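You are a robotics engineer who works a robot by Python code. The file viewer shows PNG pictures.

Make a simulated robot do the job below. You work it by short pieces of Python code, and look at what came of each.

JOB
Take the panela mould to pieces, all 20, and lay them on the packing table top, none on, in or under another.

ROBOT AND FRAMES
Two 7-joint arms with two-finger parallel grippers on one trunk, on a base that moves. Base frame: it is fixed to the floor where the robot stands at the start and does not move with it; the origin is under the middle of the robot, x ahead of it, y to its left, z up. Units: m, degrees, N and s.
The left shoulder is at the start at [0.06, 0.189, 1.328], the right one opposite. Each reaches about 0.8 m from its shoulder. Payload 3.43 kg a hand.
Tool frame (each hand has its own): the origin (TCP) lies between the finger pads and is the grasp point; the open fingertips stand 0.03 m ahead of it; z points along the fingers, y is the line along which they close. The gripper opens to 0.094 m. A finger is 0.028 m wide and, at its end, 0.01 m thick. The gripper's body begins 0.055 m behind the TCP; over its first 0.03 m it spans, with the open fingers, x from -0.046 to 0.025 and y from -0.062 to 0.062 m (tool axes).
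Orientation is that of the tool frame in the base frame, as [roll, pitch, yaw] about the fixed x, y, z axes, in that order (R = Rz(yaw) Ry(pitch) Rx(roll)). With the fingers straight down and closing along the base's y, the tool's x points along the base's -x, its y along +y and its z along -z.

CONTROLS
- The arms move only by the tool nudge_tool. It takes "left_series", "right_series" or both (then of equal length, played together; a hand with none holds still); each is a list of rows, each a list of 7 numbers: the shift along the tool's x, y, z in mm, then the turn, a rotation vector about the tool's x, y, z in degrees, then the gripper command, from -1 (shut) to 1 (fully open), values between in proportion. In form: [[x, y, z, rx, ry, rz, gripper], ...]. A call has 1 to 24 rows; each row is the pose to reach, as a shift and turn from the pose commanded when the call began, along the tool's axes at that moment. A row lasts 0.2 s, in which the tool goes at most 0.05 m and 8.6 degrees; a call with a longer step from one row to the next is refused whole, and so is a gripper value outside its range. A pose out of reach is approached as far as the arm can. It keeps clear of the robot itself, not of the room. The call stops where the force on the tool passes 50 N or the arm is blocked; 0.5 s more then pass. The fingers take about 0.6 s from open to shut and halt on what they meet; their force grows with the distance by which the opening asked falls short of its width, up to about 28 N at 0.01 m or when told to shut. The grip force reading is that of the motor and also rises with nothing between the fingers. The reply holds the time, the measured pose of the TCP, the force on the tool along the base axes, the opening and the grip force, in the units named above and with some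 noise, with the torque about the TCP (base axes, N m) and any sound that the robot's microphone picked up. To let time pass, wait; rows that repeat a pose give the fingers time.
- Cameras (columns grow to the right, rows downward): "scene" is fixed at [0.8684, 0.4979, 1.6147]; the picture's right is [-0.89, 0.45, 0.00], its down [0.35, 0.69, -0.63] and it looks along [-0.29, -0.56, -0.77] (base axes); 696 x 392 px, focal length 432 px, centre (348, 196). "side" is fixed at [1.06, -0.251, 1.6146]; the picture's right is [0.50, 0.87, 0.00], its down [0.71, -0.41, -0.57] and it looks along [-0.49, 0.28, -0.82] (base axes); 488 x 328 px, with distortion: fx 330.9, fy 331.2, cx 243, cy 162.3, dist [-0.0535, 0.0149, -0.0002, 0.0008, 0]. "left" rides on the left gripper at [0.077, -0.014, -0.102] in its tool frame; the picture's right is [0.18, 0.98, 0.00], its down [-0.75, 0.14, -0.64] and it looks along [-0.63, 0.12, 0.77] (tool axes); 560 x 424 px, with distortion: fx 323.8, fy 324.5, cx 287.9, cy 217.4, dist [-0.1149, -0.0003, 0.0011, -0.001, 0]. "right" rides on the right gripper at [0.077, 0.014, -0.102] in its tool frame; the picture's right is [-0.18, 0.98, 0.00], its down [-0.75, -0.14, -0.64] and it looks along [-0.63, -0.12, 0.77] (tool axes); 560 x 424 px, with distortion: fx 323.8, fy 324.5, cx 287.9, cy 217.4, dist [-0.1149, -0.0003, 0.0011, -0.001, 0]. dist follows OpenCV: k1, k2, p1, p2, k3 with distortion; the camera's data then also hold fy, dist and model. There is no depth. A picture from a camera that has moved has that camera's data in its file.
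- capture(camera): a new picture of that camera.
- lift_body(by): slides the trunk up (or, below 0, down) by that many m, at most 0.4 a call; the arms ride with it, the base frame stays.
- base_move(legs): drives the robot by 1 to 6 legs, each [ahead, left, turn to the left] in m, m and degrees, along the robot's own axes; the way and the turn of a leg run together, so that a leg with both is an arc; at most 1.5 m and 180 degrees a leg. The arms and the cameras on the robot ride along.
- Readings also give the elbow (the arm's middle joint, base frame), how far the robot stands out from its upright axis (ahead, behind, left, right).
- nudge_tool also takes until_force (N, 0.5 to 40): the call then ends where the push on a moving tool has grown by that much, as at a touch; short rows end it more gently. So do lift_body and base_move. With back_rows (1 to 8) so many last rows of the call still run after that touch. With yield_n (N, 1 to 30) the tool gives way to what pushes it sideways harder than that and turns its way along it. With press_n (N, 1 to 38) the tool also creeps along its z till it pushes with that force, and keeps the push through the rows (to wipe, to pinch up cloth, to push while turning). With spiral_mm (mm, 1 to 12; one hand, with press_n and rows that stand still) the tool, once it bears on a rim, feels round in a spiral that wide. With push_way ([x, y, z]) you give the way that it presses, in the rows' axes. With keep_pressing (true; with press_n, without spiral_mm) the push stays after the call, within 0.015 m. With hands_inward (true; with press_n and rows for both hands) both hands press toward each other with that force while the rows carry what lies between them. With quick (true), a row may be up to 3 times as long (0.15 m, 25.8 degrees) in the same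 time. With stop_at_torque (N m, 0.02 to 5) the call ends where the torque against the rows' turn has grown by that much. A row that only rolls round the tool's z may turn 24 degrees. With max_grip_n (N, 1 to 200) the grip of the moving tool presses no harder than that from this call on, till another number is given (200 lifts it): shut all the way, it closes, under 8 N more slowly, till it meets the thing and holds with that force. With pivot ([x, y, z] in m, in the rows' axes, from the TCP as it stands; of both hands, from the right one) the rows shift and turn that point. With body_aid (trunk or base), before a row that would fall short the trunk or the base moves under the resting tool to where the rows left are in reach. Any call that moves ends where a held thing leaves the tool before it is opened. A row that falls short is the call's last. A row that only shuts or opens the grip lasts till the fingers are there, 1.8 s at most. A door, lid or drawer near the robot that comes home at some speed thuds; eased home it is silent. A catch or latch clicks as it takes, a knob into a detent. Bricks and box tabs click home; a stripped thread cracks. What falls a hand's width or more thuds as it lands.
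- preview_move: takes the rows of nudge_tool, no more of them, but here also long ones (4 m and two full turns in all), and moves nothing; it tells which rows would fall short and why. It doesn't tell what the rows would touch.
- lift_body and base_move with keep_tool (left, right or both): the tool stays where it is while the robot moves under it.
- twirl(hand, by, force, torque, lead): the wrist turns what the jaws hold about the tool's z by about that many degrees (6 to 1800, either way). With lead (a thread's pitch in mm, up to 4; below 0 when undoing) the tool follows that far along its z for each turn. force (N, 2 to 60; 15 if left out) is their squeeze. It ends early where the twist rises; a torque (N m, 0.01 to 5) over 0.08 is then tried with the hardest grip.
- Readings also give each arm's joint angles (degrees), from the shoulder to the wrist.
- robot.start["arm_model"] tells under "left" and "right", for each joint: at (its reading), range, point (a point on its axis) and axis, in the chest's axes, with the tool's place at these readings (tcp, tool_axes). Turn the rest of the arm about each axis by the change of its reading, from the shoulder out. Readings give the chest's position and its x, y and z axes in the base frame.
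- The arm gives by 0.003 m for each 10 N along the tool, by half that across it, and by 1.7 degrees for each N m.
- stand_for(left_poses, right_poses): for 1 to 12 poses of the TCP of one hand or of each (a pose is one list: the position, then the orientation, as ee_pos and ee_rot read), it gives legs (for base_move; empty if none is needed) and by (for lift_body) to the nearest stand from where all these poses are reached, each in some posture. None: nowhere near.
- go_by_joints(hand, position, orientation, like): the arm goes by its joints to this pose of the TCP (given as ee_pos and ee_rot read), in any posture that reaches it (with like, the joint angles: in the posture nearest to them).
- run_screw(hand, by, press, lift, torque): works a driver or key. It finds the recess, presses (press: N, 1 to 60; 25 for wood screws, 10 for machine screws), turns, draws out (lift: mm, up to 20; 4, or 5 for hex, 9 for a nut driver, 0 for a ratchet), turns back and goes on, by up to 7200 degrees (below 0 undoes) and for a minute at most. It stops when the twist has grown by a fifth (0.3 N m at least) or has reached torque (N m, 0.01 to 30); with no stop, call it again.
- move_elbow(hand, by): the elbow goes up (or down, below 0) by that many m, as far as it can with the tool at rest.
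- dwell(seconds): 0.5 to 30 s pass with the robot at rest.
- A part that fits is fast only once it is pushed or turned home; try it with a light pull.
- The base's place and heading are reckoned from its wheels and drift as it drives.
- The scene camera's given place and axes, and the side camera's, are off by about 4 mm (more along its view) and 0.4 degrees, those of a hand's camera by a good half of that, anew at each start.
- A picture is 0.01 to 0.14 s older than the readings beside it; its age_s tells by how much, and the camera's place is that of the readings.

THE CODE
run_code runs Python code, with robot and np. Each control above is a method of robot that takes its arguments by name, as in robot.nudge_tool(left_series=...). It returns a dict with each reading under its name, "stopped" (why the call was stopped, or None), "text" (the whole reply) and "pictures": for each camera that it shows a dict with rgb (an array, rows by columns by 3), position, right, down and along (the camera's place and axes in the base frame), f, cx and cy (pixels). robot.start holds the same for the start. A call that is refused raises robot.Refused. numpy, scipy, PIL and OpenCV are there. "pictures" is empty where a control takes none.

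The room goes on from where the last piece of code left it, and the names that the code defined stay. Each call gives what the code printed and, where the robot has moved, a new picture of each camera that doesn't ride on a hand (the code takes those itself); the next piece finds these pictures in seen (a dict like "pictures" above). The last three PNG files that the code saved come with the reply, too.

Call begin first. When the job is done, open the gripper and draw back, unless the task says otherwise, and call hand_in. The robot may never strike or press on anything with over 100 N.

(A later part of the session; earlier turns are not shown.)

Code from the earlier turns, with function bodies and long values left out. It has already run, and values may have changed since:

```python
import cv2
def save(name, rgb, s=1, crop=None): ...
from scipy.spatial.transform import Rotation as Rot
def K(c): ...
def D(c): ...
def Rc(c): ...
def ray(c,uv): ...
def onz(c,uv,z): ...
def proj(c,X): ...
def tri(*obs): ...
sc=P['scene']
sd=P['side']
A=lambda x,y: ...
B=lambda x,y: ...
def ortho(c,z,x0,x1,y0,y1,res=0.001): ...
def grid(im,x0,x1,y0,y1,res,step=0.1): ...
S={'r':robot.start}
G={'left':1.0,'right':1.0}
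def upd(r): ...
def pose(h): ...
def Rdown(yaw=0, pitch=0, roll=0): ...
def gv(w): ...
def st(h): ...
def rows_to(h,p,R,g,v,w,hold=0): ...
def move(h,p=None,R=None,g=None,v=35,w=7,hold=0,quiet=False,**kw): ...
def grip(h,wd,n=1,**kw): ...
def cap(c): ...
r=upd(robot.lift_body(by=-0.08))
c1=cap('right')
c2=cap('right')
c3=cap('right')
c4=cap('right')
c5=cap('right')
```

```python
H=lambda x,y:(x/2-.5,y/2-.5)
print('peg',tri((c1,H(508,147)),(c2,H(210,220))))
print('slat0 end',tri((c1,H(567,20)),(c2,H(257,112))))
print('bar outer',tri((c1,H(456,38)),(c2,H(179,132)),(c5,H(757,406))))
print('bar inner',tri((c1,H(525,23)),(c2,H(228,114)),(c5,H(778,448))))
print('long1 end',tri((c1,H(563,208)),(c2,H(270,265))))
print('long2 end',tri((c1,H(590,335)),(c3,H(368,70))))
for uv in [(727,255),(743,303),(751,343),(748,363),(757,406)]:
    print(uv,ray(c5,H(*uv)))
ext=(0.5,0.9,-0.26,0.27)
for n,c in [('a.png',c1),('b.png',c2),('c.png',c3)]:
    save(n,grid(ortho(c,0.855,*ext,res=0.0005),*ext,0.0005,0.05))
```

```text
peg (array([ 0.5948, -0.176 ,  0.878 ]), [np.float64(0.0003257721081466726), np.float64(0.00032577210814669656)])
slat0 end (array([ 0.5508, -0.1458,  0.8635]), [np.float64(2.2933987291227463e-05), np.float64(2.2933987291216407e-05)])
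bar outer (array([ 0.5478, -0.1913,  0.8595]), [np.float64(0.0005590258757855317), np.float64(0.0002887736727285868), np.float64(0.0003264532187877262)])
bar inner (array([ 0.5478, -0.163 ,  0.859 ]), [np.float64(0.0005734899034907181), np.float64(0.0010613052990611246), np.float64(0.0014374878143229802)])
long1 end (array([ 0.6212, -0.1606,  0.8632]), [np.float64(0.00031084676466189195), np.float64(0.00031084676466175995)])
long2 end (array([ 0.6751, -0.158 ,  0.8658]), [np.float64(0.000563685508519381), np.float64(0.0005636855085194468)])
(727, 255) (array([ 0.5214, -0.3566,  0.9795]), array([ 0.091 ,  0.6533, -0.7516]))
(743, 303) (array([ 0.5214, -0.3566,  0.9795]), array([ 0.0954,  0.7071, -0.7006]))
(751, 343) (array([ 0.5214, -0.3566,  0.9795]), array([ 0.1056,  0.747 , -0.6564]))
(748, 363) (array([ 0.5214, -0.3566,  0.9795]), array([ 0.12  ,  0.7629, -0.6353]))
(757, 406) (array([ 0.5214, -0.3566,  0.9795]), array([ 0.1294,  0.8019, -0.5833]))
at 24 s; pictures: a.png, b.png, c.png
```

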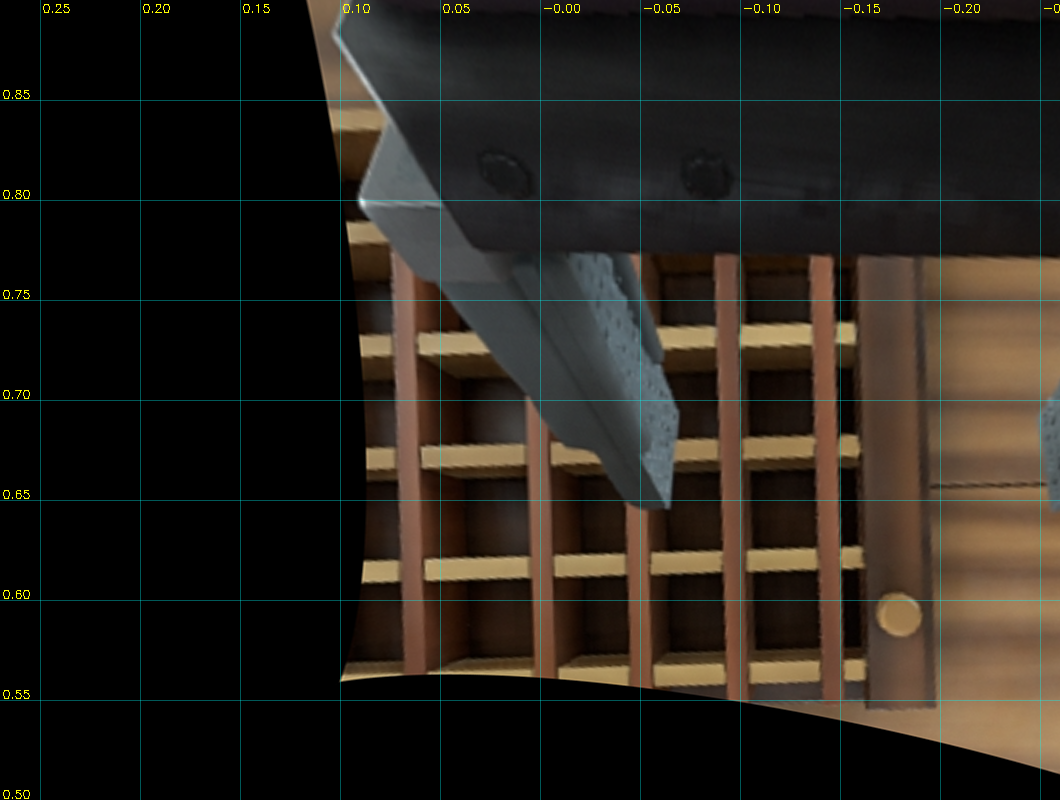

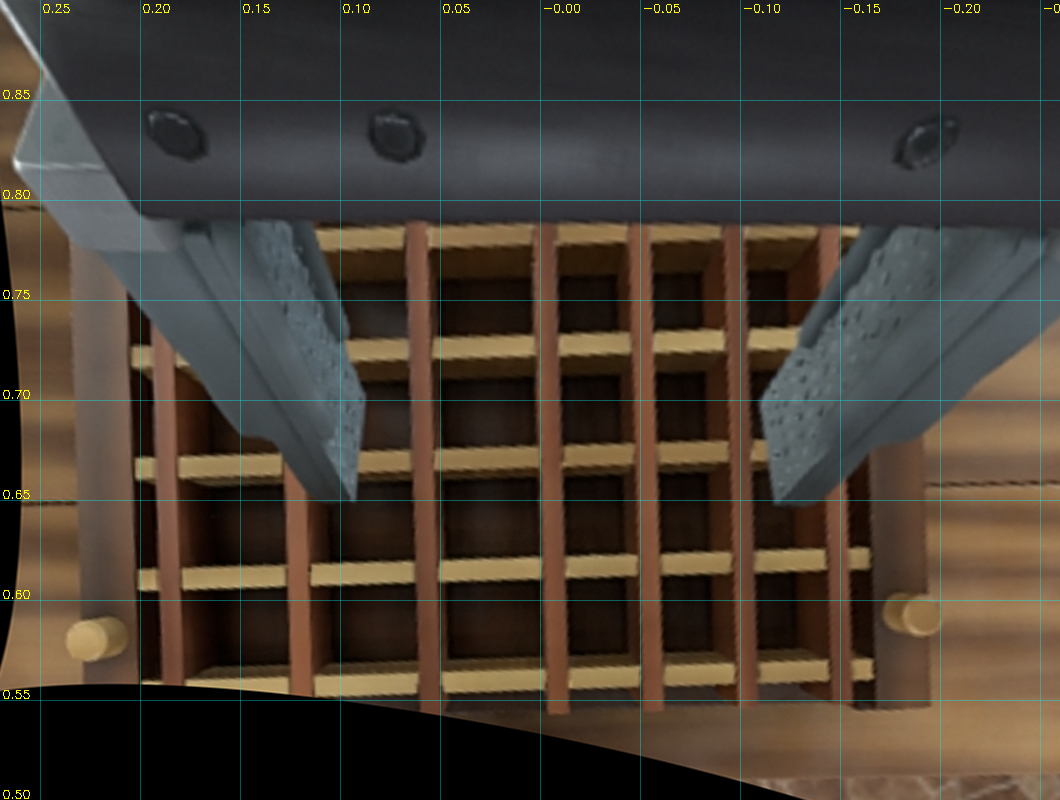

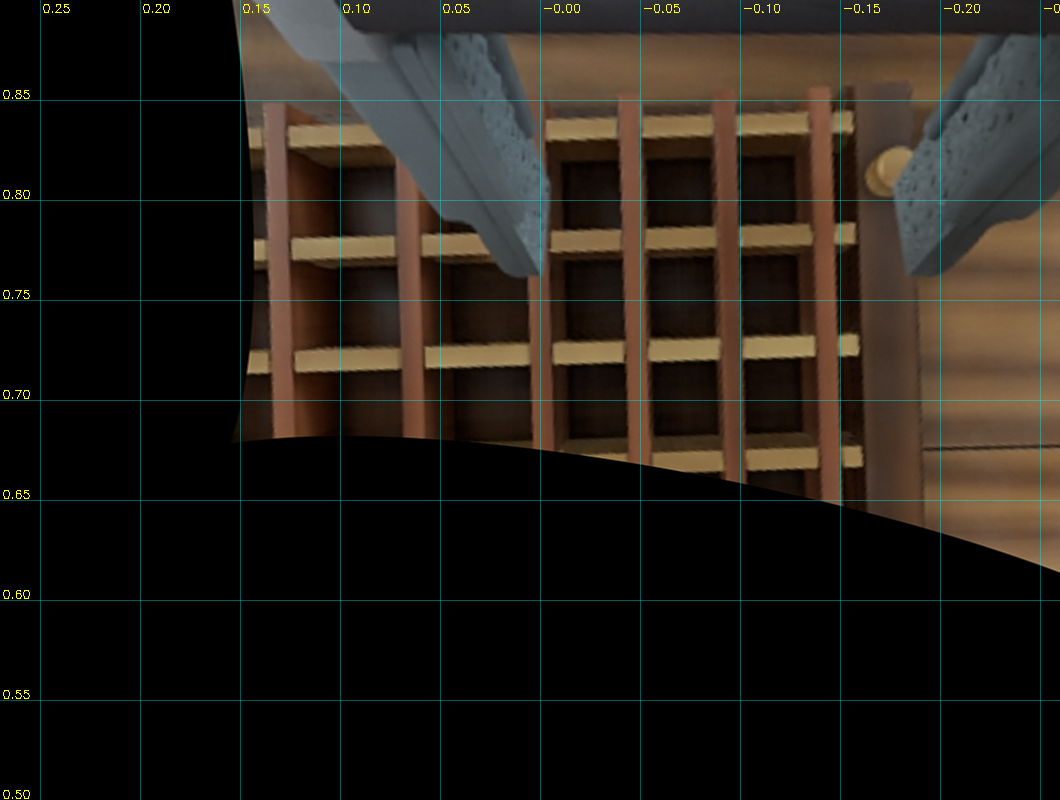

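```python
from scipy.optimize import least_squares
AM=robot.start['arm_model']
def fk(h,q):
    m=AM[h];R=np.eye(3);t=np.zeros(3)
    for a,p,ax,qq in zip(m['at'],m['point'],m['axis'],q):
        ax=np.array(ax)/np.linalg.norm(ax);p=np.array(p)
        Ri=Rot.from_rotvec(ax*np.radians(qq-a)).as_matrix()
        t=t+R@(p-Ri@p);R=R@Ri
    return R@np.array(m['tcp'])+t,R@np.array(m['tool_axes']).T
def ik(h,p,R,chest=None,q0=None):
    chest=np.array(S['r']['chest position'] if chest is None else chest)
    rg=np.array(AM[h]['range']);q0=np.array(AM[h]['at'] if q0 is None else q0,float)
    def f(q):
        a,b=fk(h,q);return np.r_[(a+chest-p)*1000,Rot.from_matrix(b@R.as_matrix().T).as_rotvec(degrees=True)*3,(q-q0)*0.003]
    s=least_squares(f,np.clip(q0,rg[:,0]+3,rg[:,1]-3),bounds=(rg[:,0]+2,rg[:,1]-2),max_nfev=60)
    return round(float(np.linalg.norm(s.fun[:6])),1),np.round(s.x)
a,b=fk('right',S['r']['right_joint angles']);print(a+S['r']['chest position'],pose('right')[0])
move('right',[0.66,-0.32,0.90],Rdown(0),g=-0.9)
move('right',[0.66,-0.32,0.845])
r=move('right',[0.66,-0.32,0.815],v=2,until_force=3); print(r['text'][:300])
move('right',[0.66,-0.32,0.95])
print('tub',tri((sc,(490,326)),(sd,(318,86))))
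```

```text
[ 0.5698 -0.2679  0.9004] [ 0.571  -0.2679  0.8991]
right t 26.8 pos [ 0.6589 -0.3213  0.9001] rot [ 179.9   -0.2 -179.9] F [-1.0, 0.3, -0.7] M [0.01, 0.02, -0.01] w 0.0054 gf 0.0 stop None
right t 27.6 pos [ 0.6597 -0.3202  0.8448] rot [ 179.9   -0.2 -179.8] F [-0.4, -0.2, -0.1] M [0.0, -0.02, 0.01] w 0.0054 gf 0.1 stop None
right t 30.1 pos [ 0.6624 -0.3191  0.8292] rot [ 180.    -0.1 -179.8] F [0.6, 0.9, -0.9] M [-0.03, 0.02, 0.0] w 0.0054 gf 0.1 stop stopped in row 10 (right hand): the force on the tool changed by as much as was asked; the commanded pose now lies on the row's line, as far along as the tool got
time: 30.1
left_ee_pos: [0.6005, 0.3596, 1.119]
left_ee_rot: [180.0, 0.1, -150.2]
left_ft_force: [-0.7, 0.0, 0.0]
left_moment: [0.0, 0.01, 0.02]
left_grip_width: 0.0941
left_grasp_force: 0.0
left_joint angles: [39.8, 1.1, 21.8, 126.0, 0.1, 30.9, -9.9]
left_elbow: [0.4679, 0.252, 1.5384]
right_ee_pos
right t 31.3 pos [ 0.6584 -0.3212  0.9495] rot [ 179.9   -0.1 -179.6] F [0.2, -0.7, 0.2] M [0.02, -0.03, 0.01] w 0.0054 gf 0.1 stop None
tub (array([0.5086, 0.3422, 0.9006]), [np.float64(0.008292764493313317), np.float64(0.00829276449331344)])
at 31 s; pictures: scene, side
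```

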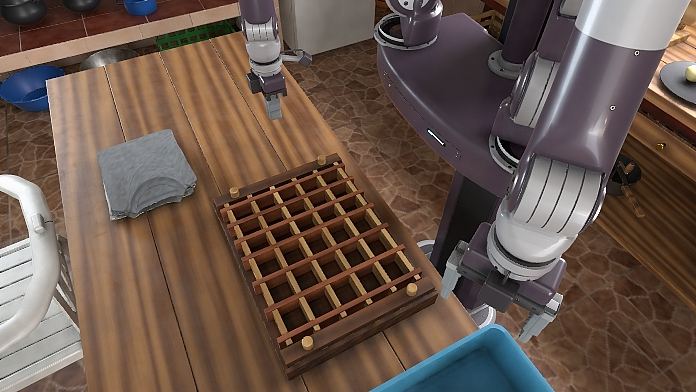

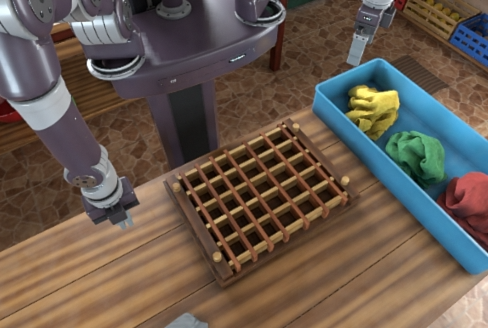

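```python
def tcp_from_tip(tip,R): return np.array(tip)-R.apply([0,0,0.03])
def T(h,name,tip,R,ch):
    print(name,h,tip,ik(h,tcp_from_tip(tip,R),R,ch))
for ch in [(0.335,0,1.246),(0.38,-0.15,1.22)]:
    print(ch)
    for n,p in [('nR',(0.595,-0.176,0.868)),('fR',(0.815,-0.17,0.868)),('nL',(0.585,0.215,0.868)),('fL',(0.805,0.22,0.868))]:
        T('right',n,p,Rdown(90,25),ch)
    for p in [(0.93,-0.62,0.81),(1.02,-0.71,0.81),(0.93,-0.19,0.81),(1.02,-0.19,0.81)]:
        for yaw in (90,135,180): T('right','put%d'%yaw,p,Rdown(yaw,-55),ch)
    for y in (-0.36,-0.72,-0.85): T('right','lay',(0.70,y,0.82),Rdown(0,0,-35),ch)
    for y in (-0.14,0.06,0.12): T('right','pick',(0.70,y,0.84),Rdown(0,0,0),ch)
print(Rdown(0,0,-35).apply([0,0,1]))
```

```text
(0.335, 0, 1.246)
nR right (0.595, -0.176, 0.868) (0.0, array([ 23.,  44.,  38., 117., -71., -24., -45.]))
fR right (0.815, -0.17, 0.868) (0.0, array([  11.,   66.,    7.,   88., -132.,  -34.,   36.]))
nL right (0.585, 0.215, 0.868) (0.0, array([-58.,  55.,  20.,  98., -43., -19.,  12.]))
fL right (0.805, 0.22, 0.868) (0.0, array([ -37.,   81.,   -2.,   63., -138.,  -30.,   91.]))
put90 right (0.93, -0.62, 0.81) (49.3, array([ 26., 118., -12.,  20., -73.,  41., -68.]))
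put135 right (0.93, -0.62, 0.81) (0.0, array([  36.,  104.,   19.,    6., -121.,    8.,  -54.]))
put180 right (0.93, -0.62, 0.81) (27.6, array([ 50., 119., -12.,  20.,  78.,  35.,  71.]))
put90 right (1.02, -0.71, 0.81) (139.9, array([ 32., 115., -12.,  20., -78.,  25., -69.]))
put135 right (1.02, -0.71, 0.81) (97.5, array([  39.,  117.,  -12.,   20., -128.,    4.,  -49.]))
put180 right (1.02, -0.71, 0.81) (125.2, array([ 46., 116., -12.,  20.,  83.,  21.,  71.]))
put90 right (0.93, -0.19, 0.81) (57.5, array([-17., 102., -12.,  55., -59.,  53., -34.]))
put135 right (0.93, -0.19, 0.81) (0.0, array([ -19.,   86.,   16.,   60., -103.,   49.,  -22.]))
put180 right (0.93, -0.19, 0.81) (16.1, array([  4.,  61.,  88.,   4., 162.,  27.,  14.]))
put90 right (1.02, -0.19, 0.81) (88.1, array([-14., 111., -12.,  31., -58.,  53., -48.]))
put135 right (1.02, -0.19, 0.81) (0.0, array([-15., 115.,  -9.,  27., -78.,  47., -61.]))
put180 right (1.02, -0.19, 0.81) (10.3, array([  2.,  80.,  57.,   4., 162.,  15.,  16.]))
lay right (0.7, -0.36, 0.82) (0.0, array([  7.,  46.,  59.,  71., -92.,  35.,  84.]))
lay right (0.7, -0.72, 0.82) (0.0, array([ 52.,  84.,  15.,  44., -69.,  22.,  10.]))
lay right (0.7, -0.85, 0.82) (48.1, array([ 61., 113., -12.,  20., -34.,  24., -36.]))
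pick right (0.7, -0.14, 0.84) (0.0, array([ -9.,  48.,  32., 101.,   0.,  -1.,   9.]))
pick right (0.7, 0.06, 0.84) (0.0, array([-39.,  57.,  22.,  87.,   0.,  14.,  39.]))
pick right (0.7, 0.12, 0.84) (0.0, array([-45.,  63.,  16.,  79.,   0.,  22.,  45.]))
(0.38, -0.15, 1.22)
nR right (0.595, -0.176, 0.868) (0.0, array([-22.,  27.,  56., 118., -40., -38., -33.]))
fR right (0.815, -0.17, 0.868) (0.0, array([ -11.,   58.,    8.,  102., -105.,  -25.,   28.]))
nL right (0.585, 0.215, 0.868) (0.0, array([ -72.,   73.,   -6.,   82., -130.,  -10.,  114.]))
fL right (0.805, 0.22, 0.868) (7.7, array([-52., 104., -12.,  20.,  20.,  49., -49.]))
put90 right (0.93, -0.62, 0.81) (8.3, array([ 11., 101., -12.,  58., -77.,  53., -41.]))
put135 right (0.93, -0.62, 0.81) (0.0, array([  22.,   70.,   35.,   63., -153.,   44.,   -7.]))
put180 right (0.93, -0.62, 0.81) (0.0, array([ 43.,  75.,  26.,  62., 127.,  44.,  16.]))
put90 right (1.02, -0.71, 0.81) (53.0, array([ 19., 115., -12.,  20., -69.,  46., -69.]))
put135 right (1.02, -0.71, 0.81) (0.0, array([  28.,   96.,    9.,   34., -132.,   19.,  -36.]))
put180 right (1.02, -0.71, 0.81) (8.5, array([ 43., 117., -12.,  20.,  77.,  34.,  77.]))
put90 right (0.93, -0.19, 0.81) (77.4, array([-33.,  95., -12.,  64., -49.,  53., -27.]))
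put135 right (0.93, -0.19, 0.81) (6.9, array([-38.,  96., -12.,  75., -82.,  53., -26.]))
put180 right (0.93, -0.19, 0.81) (0.0, array([-26.,  52.,  75.,  38.,  33., -42., 170.]))
put90 right (1.02, -0.19, 0.81) (101.6, array([-28., 102., -12.,  44., -51.,  53., -39.]))
put135 right (1.02, -0.19, 0.81) (11.8, array([-32., 107., -12.,  43., -73.,  53., -52.]))
put180 right (1.02, -0.19, 0.81) (0.0, array([-21.,  75.,  29.,  58.,  28., -38., 170.]))
lay right (0.7, -0.36, 0.82) (0.0, array([-24.,  41.,  57.,  83., -68.,  35.,  92.]))
lay right (0.7, -0.72, 0.82) (0.0, array([  43.,   41.,   66.,   56., -108.,   26.,   61.]))
lay right (0.7, -0.85, 0.82) (0.0, array([ 55.,  62.,  41.,  45., -85.,  19.,  24.]))
pick right (0.7, -0.14, 0.84) (0.0, array([-37.,  45.,  29., 101.,   1.,   4.,  37.]))
pick right (0.7, 0.06, 0.84) (0.0, array([-57.,  66.,  11.,  72.,   0.,  31.,  57.]))
pick right (0.7, 0.12, 0.84) (0.0, array([-60.,  77.,   3.,  56.,   0.,  44.,  60.]))
[ 0.     -0.5736 -0.8192]
at 31 s; pictures: none, as the robot has not moved
```

```python
TZ=0.80
Rp=Rdown(91.5,25)
pg=np.array([0.595,-0.176,0.8685])
move('right',tcp_from_tip(pg+[0,-0.03,0.07],Rp),Rp,g=gv(0.045))
ca=cap('right')
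move('right',tcp_from_tip(pg+[0,-0.005,0.025],Rp),Rp)
cb=cap('right')
def mark(c,pts,s=2,crop=None):
    im=cv2.resize(np.ascontiguousarray(c['rgb']).astype(np.uint8),None,fx=s,fy=s,interpolation=cv2.INTER_CUBIC)
    if len(pts):
        for u in proj(c,pts): cv2.drawMarker(im,(int(round((u[0]+.5)*s-.5)),int(round((u[1]+.5)*s-.5))),(0,255,0),cv2.MARKER_CROSS,9,1)
    if crop: im=im[crop[1]*s:crop[3]*s,crop[0]*s:crop[2]*s]
    return im
def circ(p,z,r=0.01,n=8): return [[p[0]+r*np.cos(a),p[1]+r*np.sin(a),z] for a in np.arange(n)*2*np.pi/n]
save('a.png',mark(ca,circ(pg,0.878)+circ(pg,0.859)));save('b.png',mark(cb,circ(pg,0.878)+circ(pg,0.859)))
```

```text
right t 34.4 pos [ 0.5954 -0.2173  0.9677] rot [-179.7   25.   -88.2] F [0.4, -0.6, -0.3] M [0.02, 0.01, 0.01] w 0.0451 gf 0.1 stop None
right t 35.4 pos [ 0.5949 -0.1933  0.9206] rot [179.7  25.2 -88.9] F [0.6, -0.1, 0.7] M [0.0, 0.03, 0.02] w 0.0451 gf 0.1 stop None
at 35 s; pictures: scene, side, a.png, b.png
```

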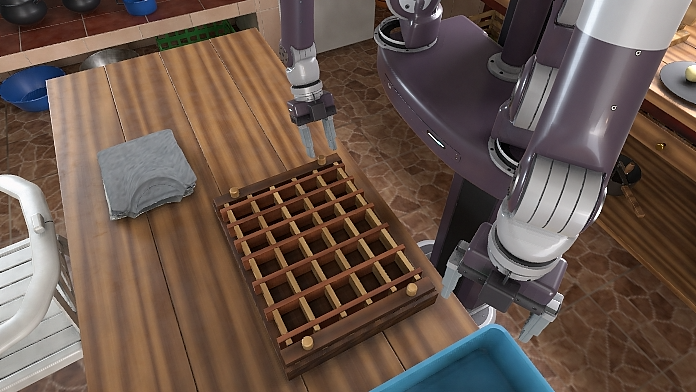

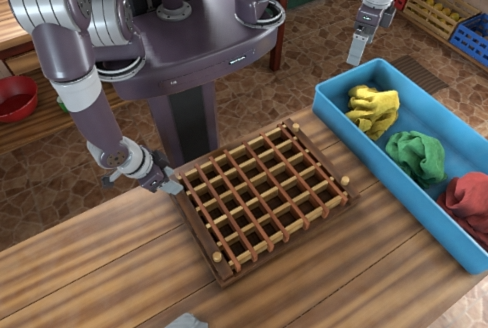

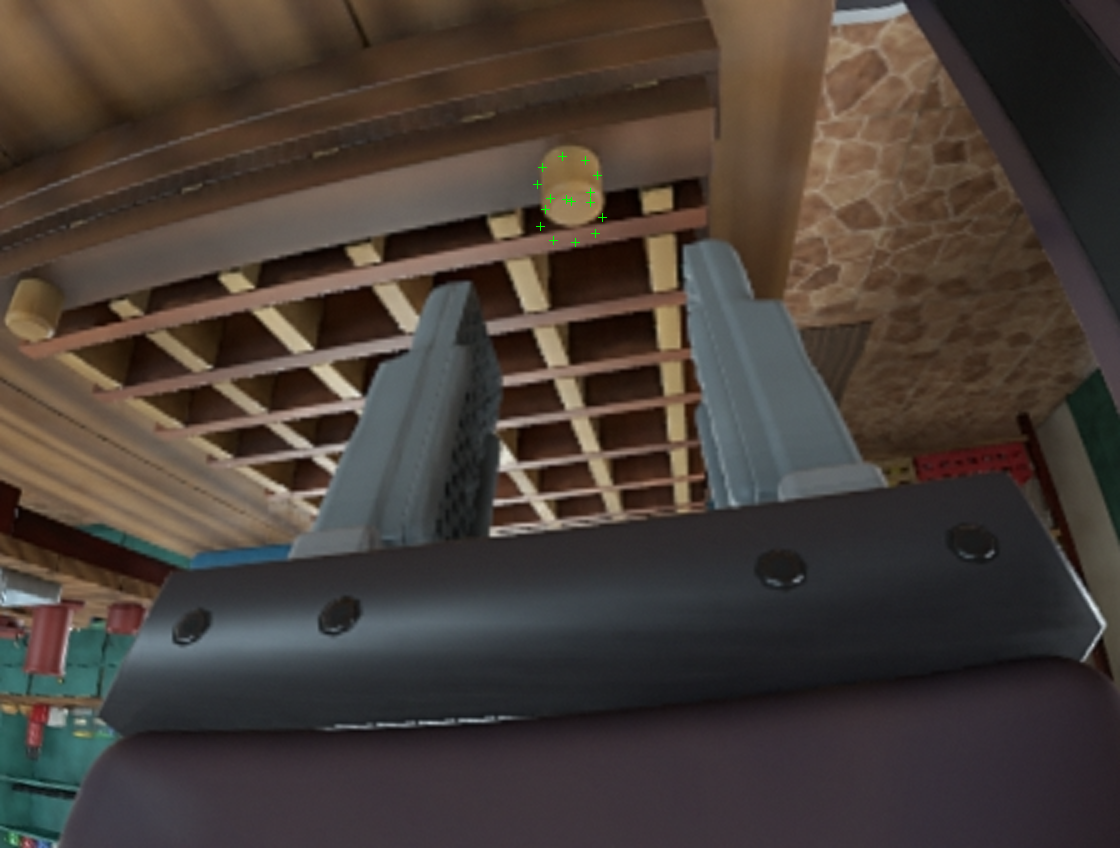

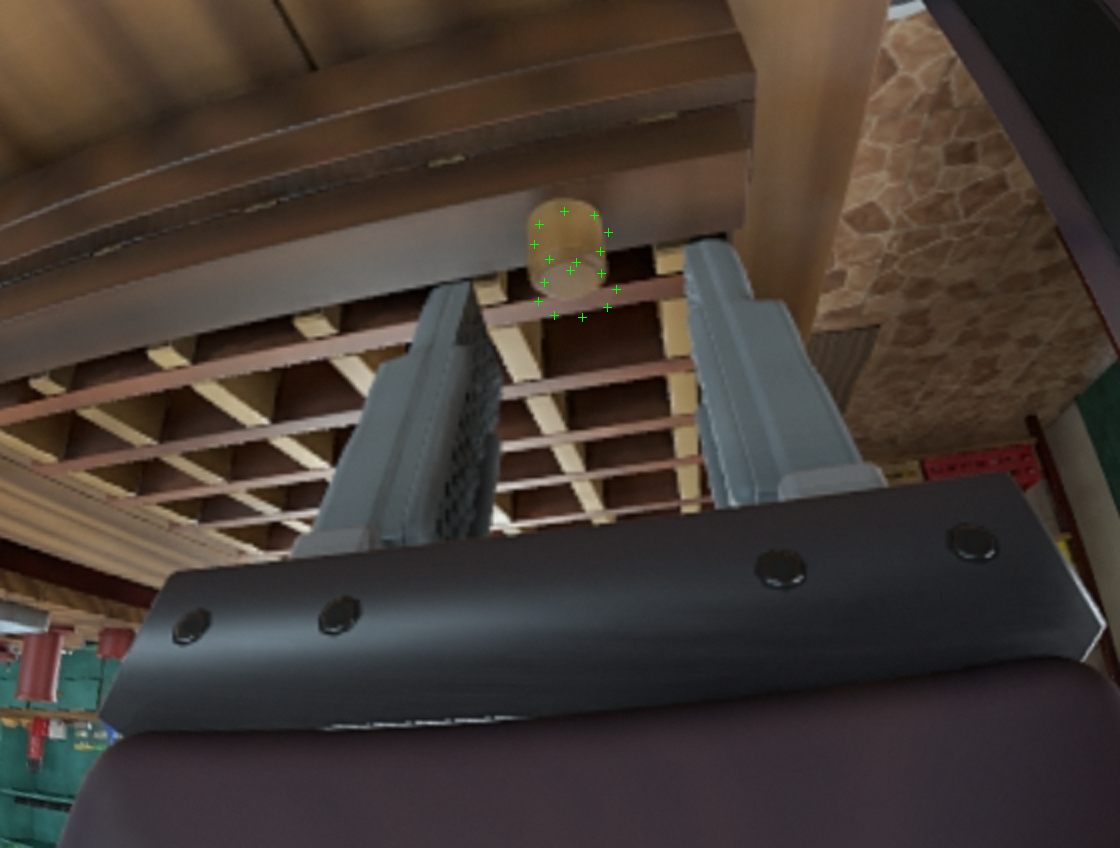

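```python
obs={'pegnR':[(c1,(508,147)),(c2,(210,220)),(ca,(573,203)),(cb,(570,279))],
'barO':[(c1,(456,38)),(c2,(179,132)),(c5,(757,406)),(ca,(712,107)),(cb,(747,148))],
'barI':[(c1,(525,23)),(c2,(228,114)),(c5,(778,448)),(ca,(709,173)),(cb,(742,228))],
'pegfR':[(c3,(408,410)),(ca,(29,324))],
'board':[(c5,(743,303)),(cb,(737,31))],
'rim':[(c5,(751,343)),(ca,(718,47)),(cb,(754,72))],
'l1':[(c1,(563,208)),(c2,(270,265)),(ca,(508,222)),(cb,(492,286))],
'l2':[(c1,(589,334)),(c3,(367,70)),(ca,(368,252)),(cb,(322,321))],
'l3':[(c1,(613,448)),(c3,(403,207)),(ca,(237,280)),(cb,(174,352))],
's0n':[(c1,(567,20)),(c2,(257,112)),(ca,(706,216))],
's0f':[(c3,(510,484)),(ca,(27,352))],
}
def fix(c,x):
    c=dict(c);R=Rc(c);c['position']=np.array(c['position'])+R.T@x[:3]
    R2=Rot.from_rotvec(x[3:6]).as_matrix()@R;c['right'],c['down'],c['along']=R2;return c
names=list(obs);X0=np.array([tri(*[(c,H(*u)) for c,u in obs[n]])[0] for n in names])
def res(v):
    x=v[:6];X=v[6:].reshape(-1,3);o=[x[:3]/0.0025,x[3:]/np.radians(.3)]
    for n,Xi in zip(names,X):
        for c,u in obs[n]: o.append((proj(fix(c,x),Xi)[0]-H(*u))/1.0)
    return np.concatenate(o)
s=least_squares(res,np.r_[np.zeros(6),X0.ravel()],loss='soft_l1',x_scale=0.001)
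print(s.x[:3]*1000,np.degrees(s.x[3:6]),np.sqrt(np.mean(s.fun**2)),np.sqrt(np.mean(res(np.r_[np.zeros(6),X0.ravel()])**2)))
for n,X in zip(names,s.x[6:].reshape(-1,3)): print(n,X)
CAL={'right':s.x[:6],'left':np.zeros(6)}
print(onz(fix(c5,CAL['right']),H(727,255),0.80))
p,R=pose('right')
tips=[p+R.apply([x,y,0.03]) for x in(-.014,0,.014) for y in (-.0225,.0225,-.0325,.0325)]
save('a.png',mark(fix(cb,CAL['right']),tips,4,(170,80,420,260)))
```

```text
[ 0.9757 -0.7754  6.2024] [-0.1118  0.6035  0.5133] 1.1953867703344991 1.6951486605708574
pegnR [ 0.5961 -0.1789  0.875 ]
barO [ 0.5503 -0.1941  0.8579]
barI [ 0.5506 -0.1665  0.8568]
pegfR [ 0.809  -0.1722  0.8748]
board [ 0.5466 -0.1994  0.8202]
rim [ 0.5463 -0.2018  0.8406]
l1 [ 0.6209 -0.163   0.8608]
l2 [ 0.6735 -0.1606  0.8609]
l3 [ 0.7273 -0.1583  0.8603]
s0n [ 0.5515 -0.1494  0.8594]
s0f [ 0.8529 -0.1396  0.8597]
[ 0.5462 -0.2022  0.8   ]
at 35 s; pictures: a.png
```

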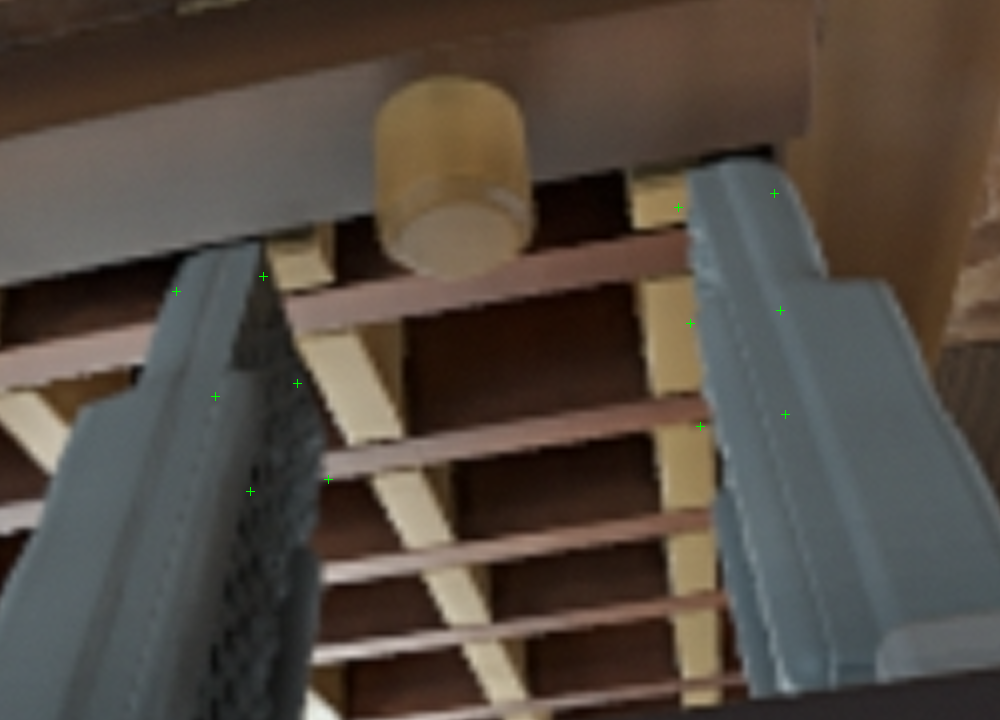

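```python
p,R=pose('right')
Ct={'position':R.inv().apply(np.array(cb['position'])-p),**{k:R.inv().apply(cb[k]) for k in ('right','down','along')},**{k:cb[k] for k in ('f','fy','cx','cy','dist')}}
print(Ct)
fo=[((1,-.0225),(233.8,140.3)),((1,.0225),(341.8,122.5)),((-1,-.0225),(250,187.5)),((1,-.047),H(372,302)),((-1,-.047),H(409,397)),((1,.047),H(797,228)),((-1,.047),H(795,340))]
for (sx,y),u in fo: print(proj(Ct,[sx*.014,y,.03])[0],u)
cams=[c1,c2,c3,c5,ca,cb]
def res2(v):
    x=v[:6];fw=v[6:9];dc=v[9:9+36].reshape(6,6);X=v[45:].reshape(-1,3)
    o=[x[:3]/0.0025,x[3:]/np.radians(.3),(fw-[.014,0,.03])/[.002,.001,.001],(dc[:,:3]/0.0005).ravel(),(dc[:,3:]/np.radians(.12)).ravel()]
    cc={id(c):fix(c,x+d) for c,d in zip(cams,dc)}
    for n,Xi in zip(names,X):
        for c,u in obs[n]: o.append((proj(cc[id(c)],Xi)[0]-H(*u))/1.0)
    for (sx,y),u in fo: o.append((proj(fix(Ct,x),[sx*fw[0],y+np.sign(y)*fw[1],fw[2]])[0]-u)/1.5)
    return np.concatenate(o)
s=least_squares(res2,np.r_[np.zeros(6),.014,0,.03,np.zeros(36),X0.ravel()],loss='soft_l1',x_scale=0.001)
print(s.x[:3]*1000,np.degrees(s.x[3:6]),s.x[6:9],np.sqrt(np.mean(s.fun**2)))
for n,X in zip(names,s.x[45:].reshape(-1,3)): print(n,X)
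CAL['right']=s.x[:6]
print(onz(fix(c5,CAL['right']),H(727,255),0.80))
print(s.fun[-14:])
```

```text
{'position': array([ 0.0784,  0.0139, -0.101 ]), 'right': array([-0.1861,  0.9825,  0.0019]), 'down': array([-0.7525, -0.1413, -0.6433]), 'along': array([-0.6318, -0.1211,  0.7657]), 'f': 323.8, 'fy': 324.5, 'cx': 287.9, 'cy': 217.4, 'dist': array([-0.1149, -0.0003,  0.0011, -0.001 ,  0.    ])}
[235.8563 149.4891] (233.8, 140.3)
[335.1127 132.505 ] (341.8, 122.5)
[251.5382 198.2878] (250, 187.5)
[185.5273 158.8072] (185.5, 150.5)
[205.7709 205.4651] (204.0, 198.0)
[391.0594 123.7659] (398.0, 113.5)
[390.859 177.251] (397.0, 169.5)
[-0.4253  3.8533  0.95  ] [-0.165   0.2945  0.0648] [0.0141 0.0018 0.031 ] 0.7963460368929544
pegnR [ 0.5974 -0.1782  0.8789]
barO [ 0.5505 -0.1933  0.8607]
barI [ 0.5504 -0.1652  0.8601]
pegfR [ 0.8118 -0.1735  0.8779]
board [ 0.5455 -0.1997  0.8236]
rim [ 0.5459 -0.2017  0.8436]
l1 [ 0.6222 -0.1622  0.8644]
l2 [ 0.6755 -0.1605  0.8648]
l3 [ 0.7298 -0.1586  0.8642]
s0n [ 0.5524 -0.1483  0.8628]
s0f [ 0.8563 -0.1407  0.8624]
[ 0.5462 -0.1975  0.8   ]
[ 0.6381  0.5261  0.0411 -0.0211  0.4373  2.2614 -0.5268  0.0763  0.7116  0.1364 -0.1375  0.1551  0.141  -0.6516]
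at 35 s; pictures: none, as the robot has not moved
```

```python
def capf(h): return fix(cap(h),CAL[h])
def rel(h,d,g=None,v=5,hold=0,**kw):
    return move(h,pose(h)[0]+np.array(d,float),None,g=g,v=v,hold=hold,**kw)
pg=np.array([0.5965,-0.178,0.869])
move('right',tcp_from_tip(pg,Rp),Rp,v=5,until_force=4)
cc=capf('right')
r=grip('right',0,max_grip_n=200); st('right')
r=upd(robot.dwell(seconds=0.5)); st('right')
cd=capf('right')
save('a.png',np.hstack([mark(cc,[],3,(170,60,420,280)),mark(cd,[],3,(170,60,420,280))]))
```

```text
right t 36.8 pos [ 0.5981 -0.1913  0.8975] rot [-179.9   24.9  -88.8] F [-0.7, -0.3, -1.3] M [0.0, -0.04, -0.01] w 0.0451 gf 0.1 stop None
right t 37.7 pos [ 0.5982 -0.1916  0.8972] rot [-179.9   24.9  -88.8] F [1.8, 1.0, 0.3] M [-0.01, -0.03, -0.04] w 0.0178 gf 27.7 stop None
right t 38.2 pos [ 0.5982 -0.1916  0.8972] rot [-179.9   24.9  -88.8] F [2.3, 0.2, -0.1] M [0.01, -0.08, -0.01] w 0.0178 gf 27.8 stop None
at 38 s; pictures: scene, side, a.png
```

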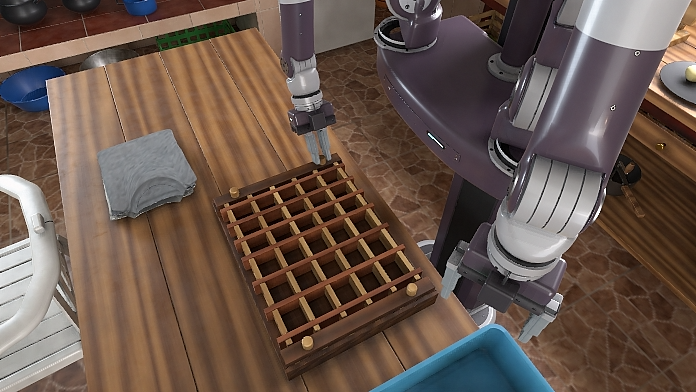

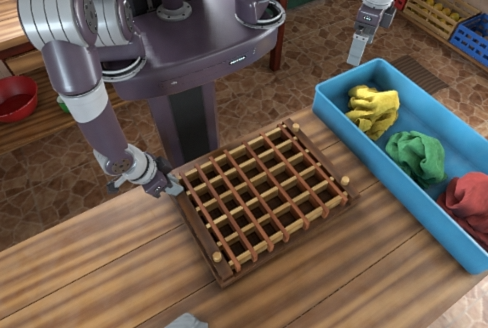

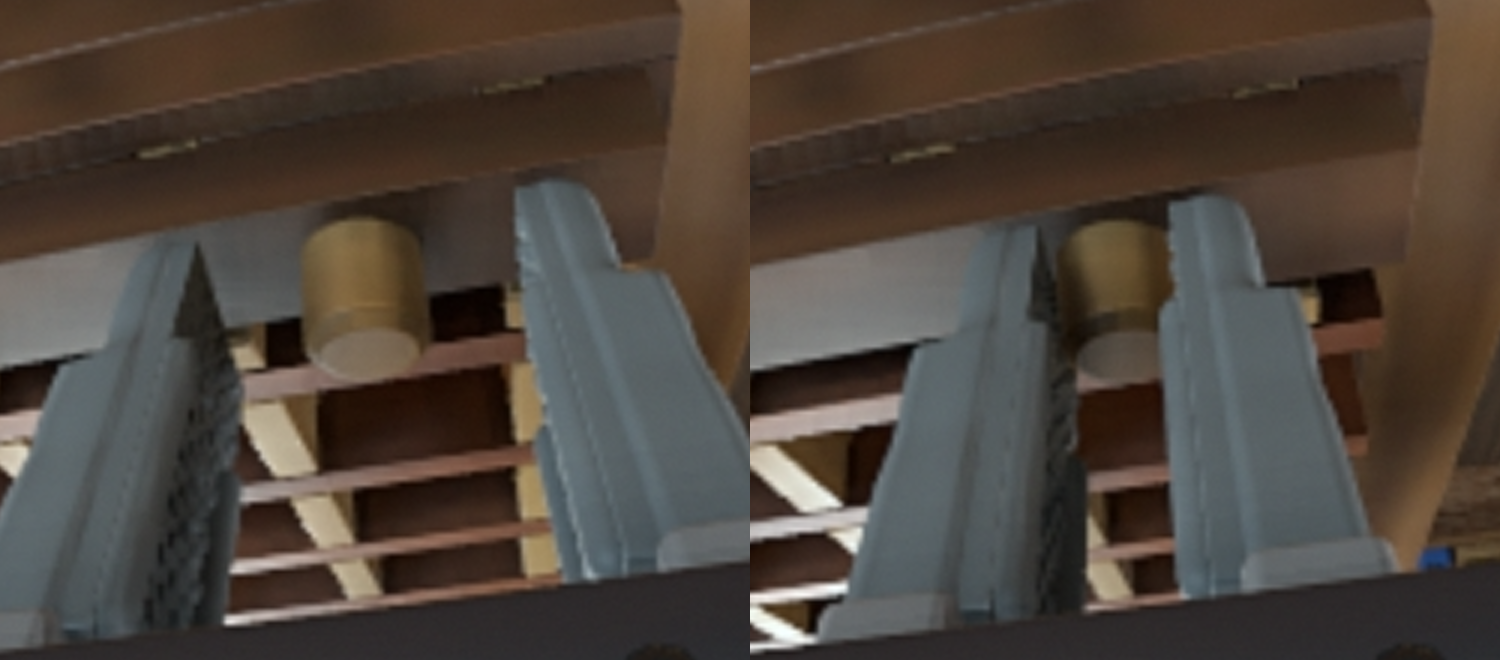

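```python
for dz in (0.004,0.006,0.01):
    r=rel('right',[0,0,dz],v=2,hold=2,until_force=20)
    if r['stopped']: break
save('a.png',mark(capf('right'),[],2))
```

```text
right t 39.3 pos [ 0.5967 -0.1911  0.8968] rot [-179.9   24.9  -88.9] F [1.8, 1.2, -9.4] M [-0.09, -0.09, -0.01] w 0.0178 gf 28.1 stop None
  short by 0.004675467891024328
right t 40.7 pos [ 0.5973 -0.1922  0.9084] rot [-179.8   25.   -88.8] F [0.4, 0.1, -3.0] M [0.0, -0.03, 0.01] w 0.0178 gf 28.2 stop None
  short by 0.005738466694161377
right t 42.5 pos [ 0.5967 -0.1922  0.9164] rot [-180.    25.1  -88.7] F [0.1, 0.0, 0.4] M [0.01, 0.0, 0.0] w 0.0178 gf 27.5 stop None
   ['heard: pop']
at 43 s; pictures: scene, side, a.png
```

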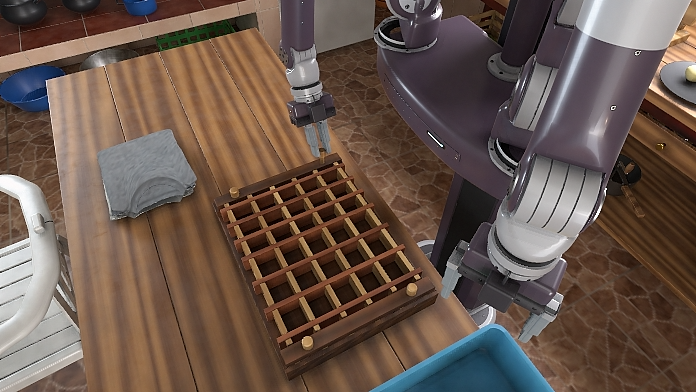

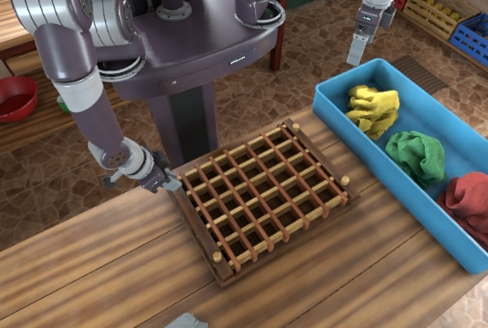

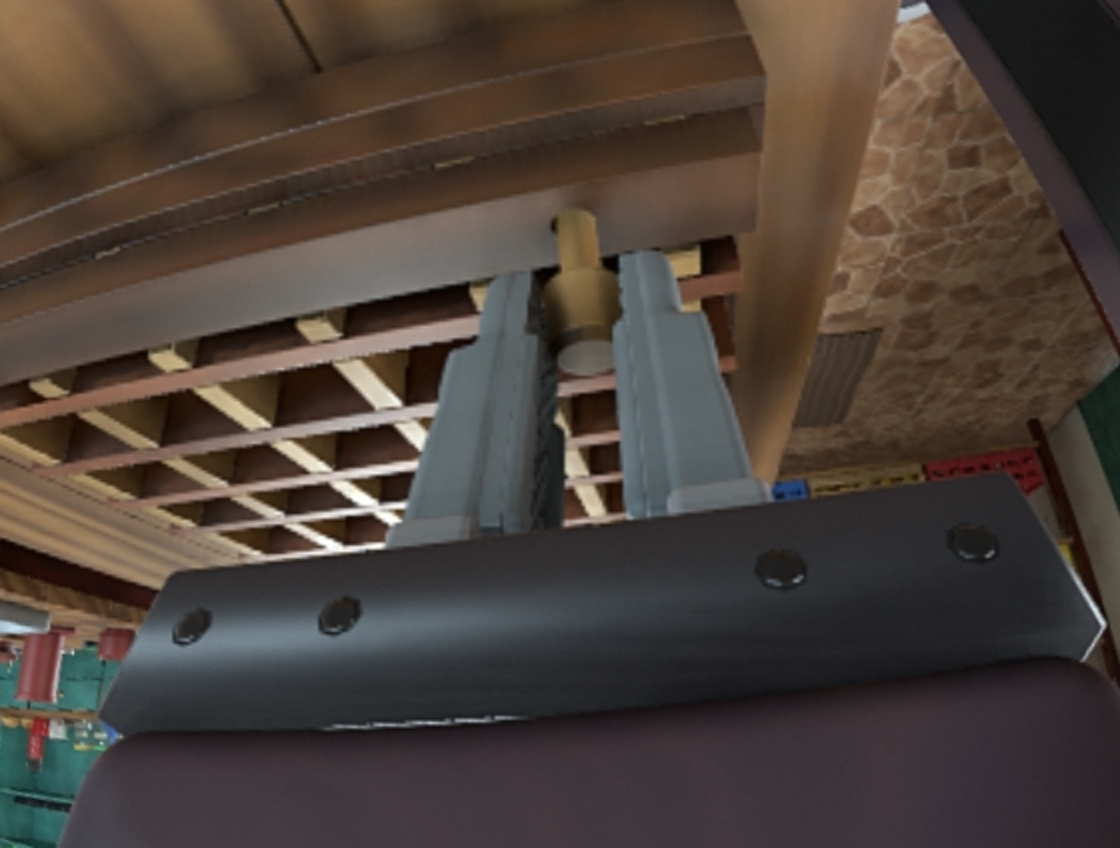

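```python
r=rel('right',[0,0,0.05],v=4,until_force=12)
ce=capf('right')
save('a.png',mark(ce,[],2))
```

```text
right t 45.5 pos [ 0.5963 -0.192   0.966 ] rot [-179.9   25.1  -88.7] F [-0.5, -0.6, -0.5] M [-0.04, 0.03, -0.02] w 0.0178 gf 28.0 stop None
at 46 s; pictures: scene, side, a.png
```

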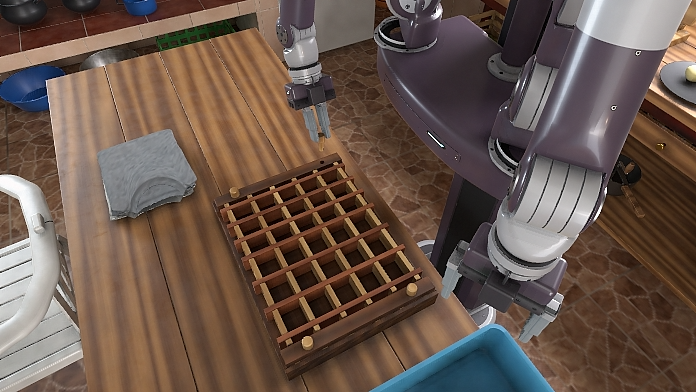

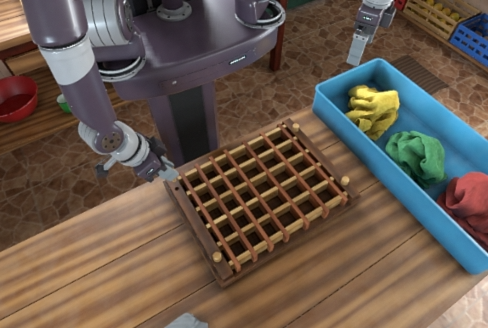

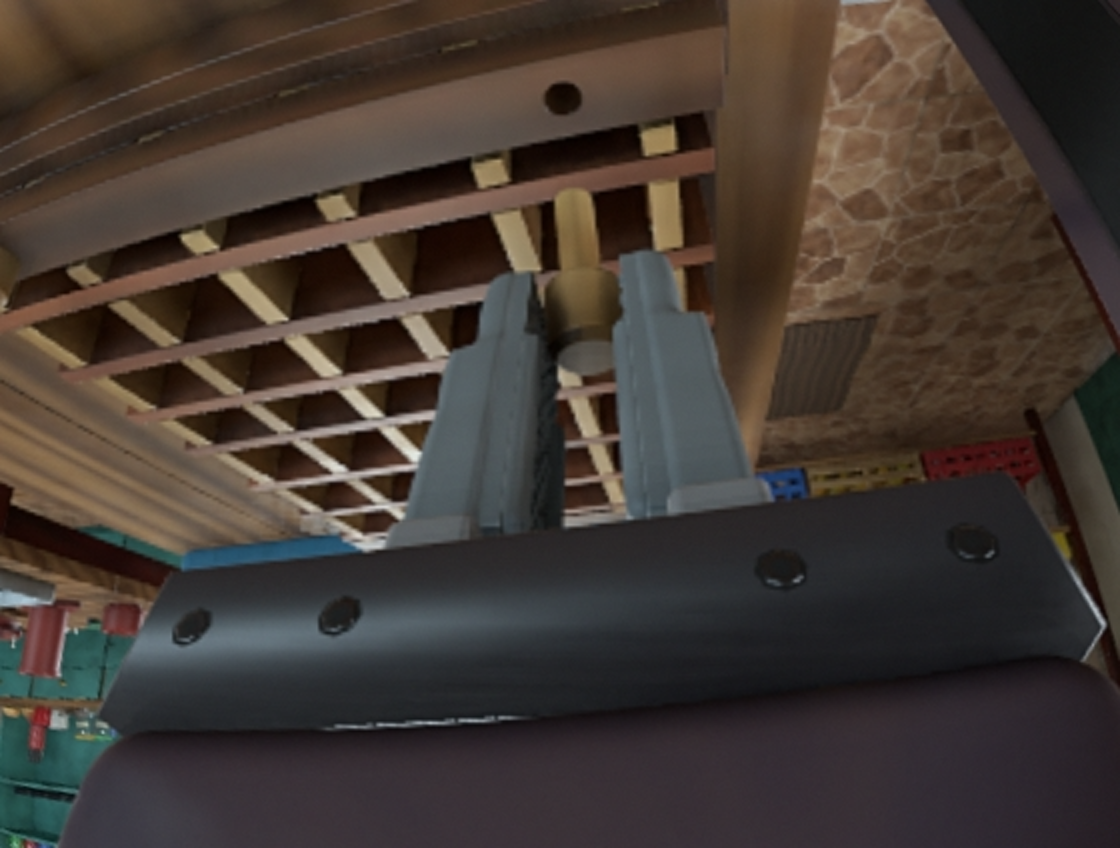

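```python
move('right',[0.66,-0.25,1.0],Rdown(91.5,10))
r=upd(robot.base_move(legs=[[0.045,-0.18,0]],until_force=15)); print(r['text'])
ch=S['r']['chest position']
for dz in (0,-0.05,-0.1):
  ch2=np.array(ch)+[0,0,dz];print(dz)
  for p in [(1.03,-0.66,0.812),(0.93,-0.68,0.812)]:
    for yaw in (140,160): T('right','put%d'%yaw,p,Rdown(yaw,-55),ch2)
```

```text
right t 46.7 pos [ 0.6626 -0.2497  1.0004] rot [179.9   9.7 -88.4] F [-0.4, 0.1, 0.2] M [-0.02, 0.03, -0.01] w 0.0178 gf 28.3 stop None
time: 51.0
left_ee_pos: [0.6443, 0.1755, 1.1196]
left_ee_rot: [-179.9, 0.0, -150.0]
left_ft_force: [-0.2, 0.0, -0.1]
left_moment: [0.0, 0.03, 0.01]
left_grip_width: 0.0941
left_grasp_force: 0.0
left_joint angles: [39.8, 4.7, 14.2, 130.1, 0.1, 30.8, -9.9]
left_elbow: [0.5133, 0.066, 1.5395]
right_ee_pos: [0.7085, -0.4312, 1.0011]
right_ee_rot: [179.9, 9.6, -88.2]
right_ft_force: [-0.2, -0.2, 0.1]
right_moment: [0.0, -0.01, -0.01]
right_grip_width: 0.0178
right_grasp_force: 28.5
right_joint angles: [19.2, 4.7, 55.5, 101.5, 23.2, 23.6, -132.7]
right_elbow: [0.5978, -0.4272, 1.4494]
trunk travel left (down, up): [-0.814, 0.176]
robot x, y, heading: [0.3759, -0.1855, 0.1]
stands out: [0.386, 0.264, 0.421, 0.37]
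chest position: [0.3783, -0.1839, 1.2428]
chest axes: [[1.0, 0.0002, -0.0011], [-0.0002, 1.0, 0.0], [0.0011, 0.0, 1.0]]
0
put140 right (1.03, -0.66, 0.812) (0.0, array([  20.,   94.,   12.,   42., -141.,   27.,  -24.]))
put160 right (1.03, -0.66, 0.812) (0.0, array([  28.,   90.,   17.,   41.,  -16.,  -25., -170.]))
put140 right (0.93, -0.68, 0.812) (0.0, array([  28.,   68.,   56.,   34., -162.,   34.,   -8.]))
put160 right (0.93, -0.68, 0.812) (0.0, array([  38.,   70.,   50.,   40.,  -25.,  -36., -170.]))
-0.05
put140 right (1.03, -0.66, 0.812) (0.0, array([  20.,   81.,   18.,   52., -143.,   28.,  -22.]))
put160 right (1.03, -0.66, 0.812) (0.0, array([  28.,   76.,   28.,   45.,  -16.,  -25., -170.]))
put140 right (0.93, -0.68, 0.812) (0.0, array([  28.,   55.,   60.,   43., -162.,   34.,   -8.]))
put160 right (0.93, -0.68, 0.812) (0.0, array([  38.,   58.,   53.,   49.,  -25.,  -36., -170.]))
-0.1
put140 right (1.03, -0.66, 0.812) (0.0, array([  20.,   69.,   22.,   58., -143.,   27.,  -22.]))
put160 right (1.03, -0.66, 0.812) (0.0, array([  28.,   65.,   30.,   54.,  -16.,  -25., -170.]))
put140 right (0.93, -0.68, 0.812) (0.0, array([  28.,   45.,   58.,   55., -162.,   34.,   -8.]))
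put160 right (0.93, -0.68, 0.812) (0.0, array([  38.,   48.,   51.,   61.,  -25.,  -36., -170.]))
at 51 s; pictures: scene, side
```

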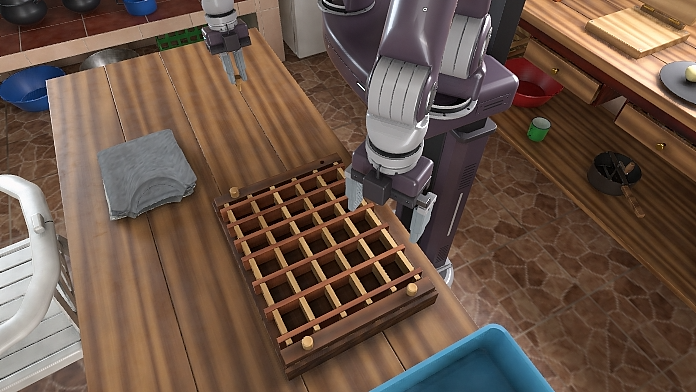

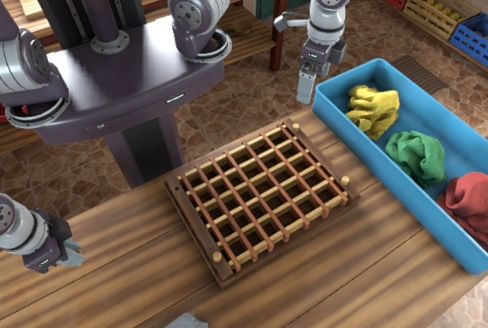

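```python
def prev(h,wps,v=40,w=8):
    p0,R0=pose(h);rows=[]
    for p,R in wps:
        rows.append([float(x) for x in list(R0.inv().apply(np.array(p)-p0)*1000)+list((R0.inv()*R).as_rotvec(degrees=True))+[G[h]]])
    r=robot.preview_move(**{h+'_series':rows}); print(r['text']); return r
for yaw in (140,150,165,175):
    Rq=Rdown(yaw,-55)
    tp=tcp_from_tip([1.02,-0.67,0.813],Rq)
    print(yaw);prev('right',[(tp+[-0.1,0.02,0.12],Rq),(tp+[0,0,0.05],Rq),(tp,Rq)])
```

```text
140
every row is in reach
150
right hand would fall short: row 1, 2 (row 1: joint 3, 5 at its end (1 is at the shoulder); short by 0.028 m and 9.0 degrees; another posture of the arm reaches the last pose; with body_aid the robot looks for a place from which the rows are in reach)
165
every row is in reach
175
right hand would fall short: row 1 (row 1: joint 3, 7 at its end (1 is at the shoulder); short by 0.146 m and 51.0 degrees; another posture of the arm reaches the last pose; with body_aid the robot looks for a place from which the rows are in reach)
at 51 s; pictures: scene, side
```

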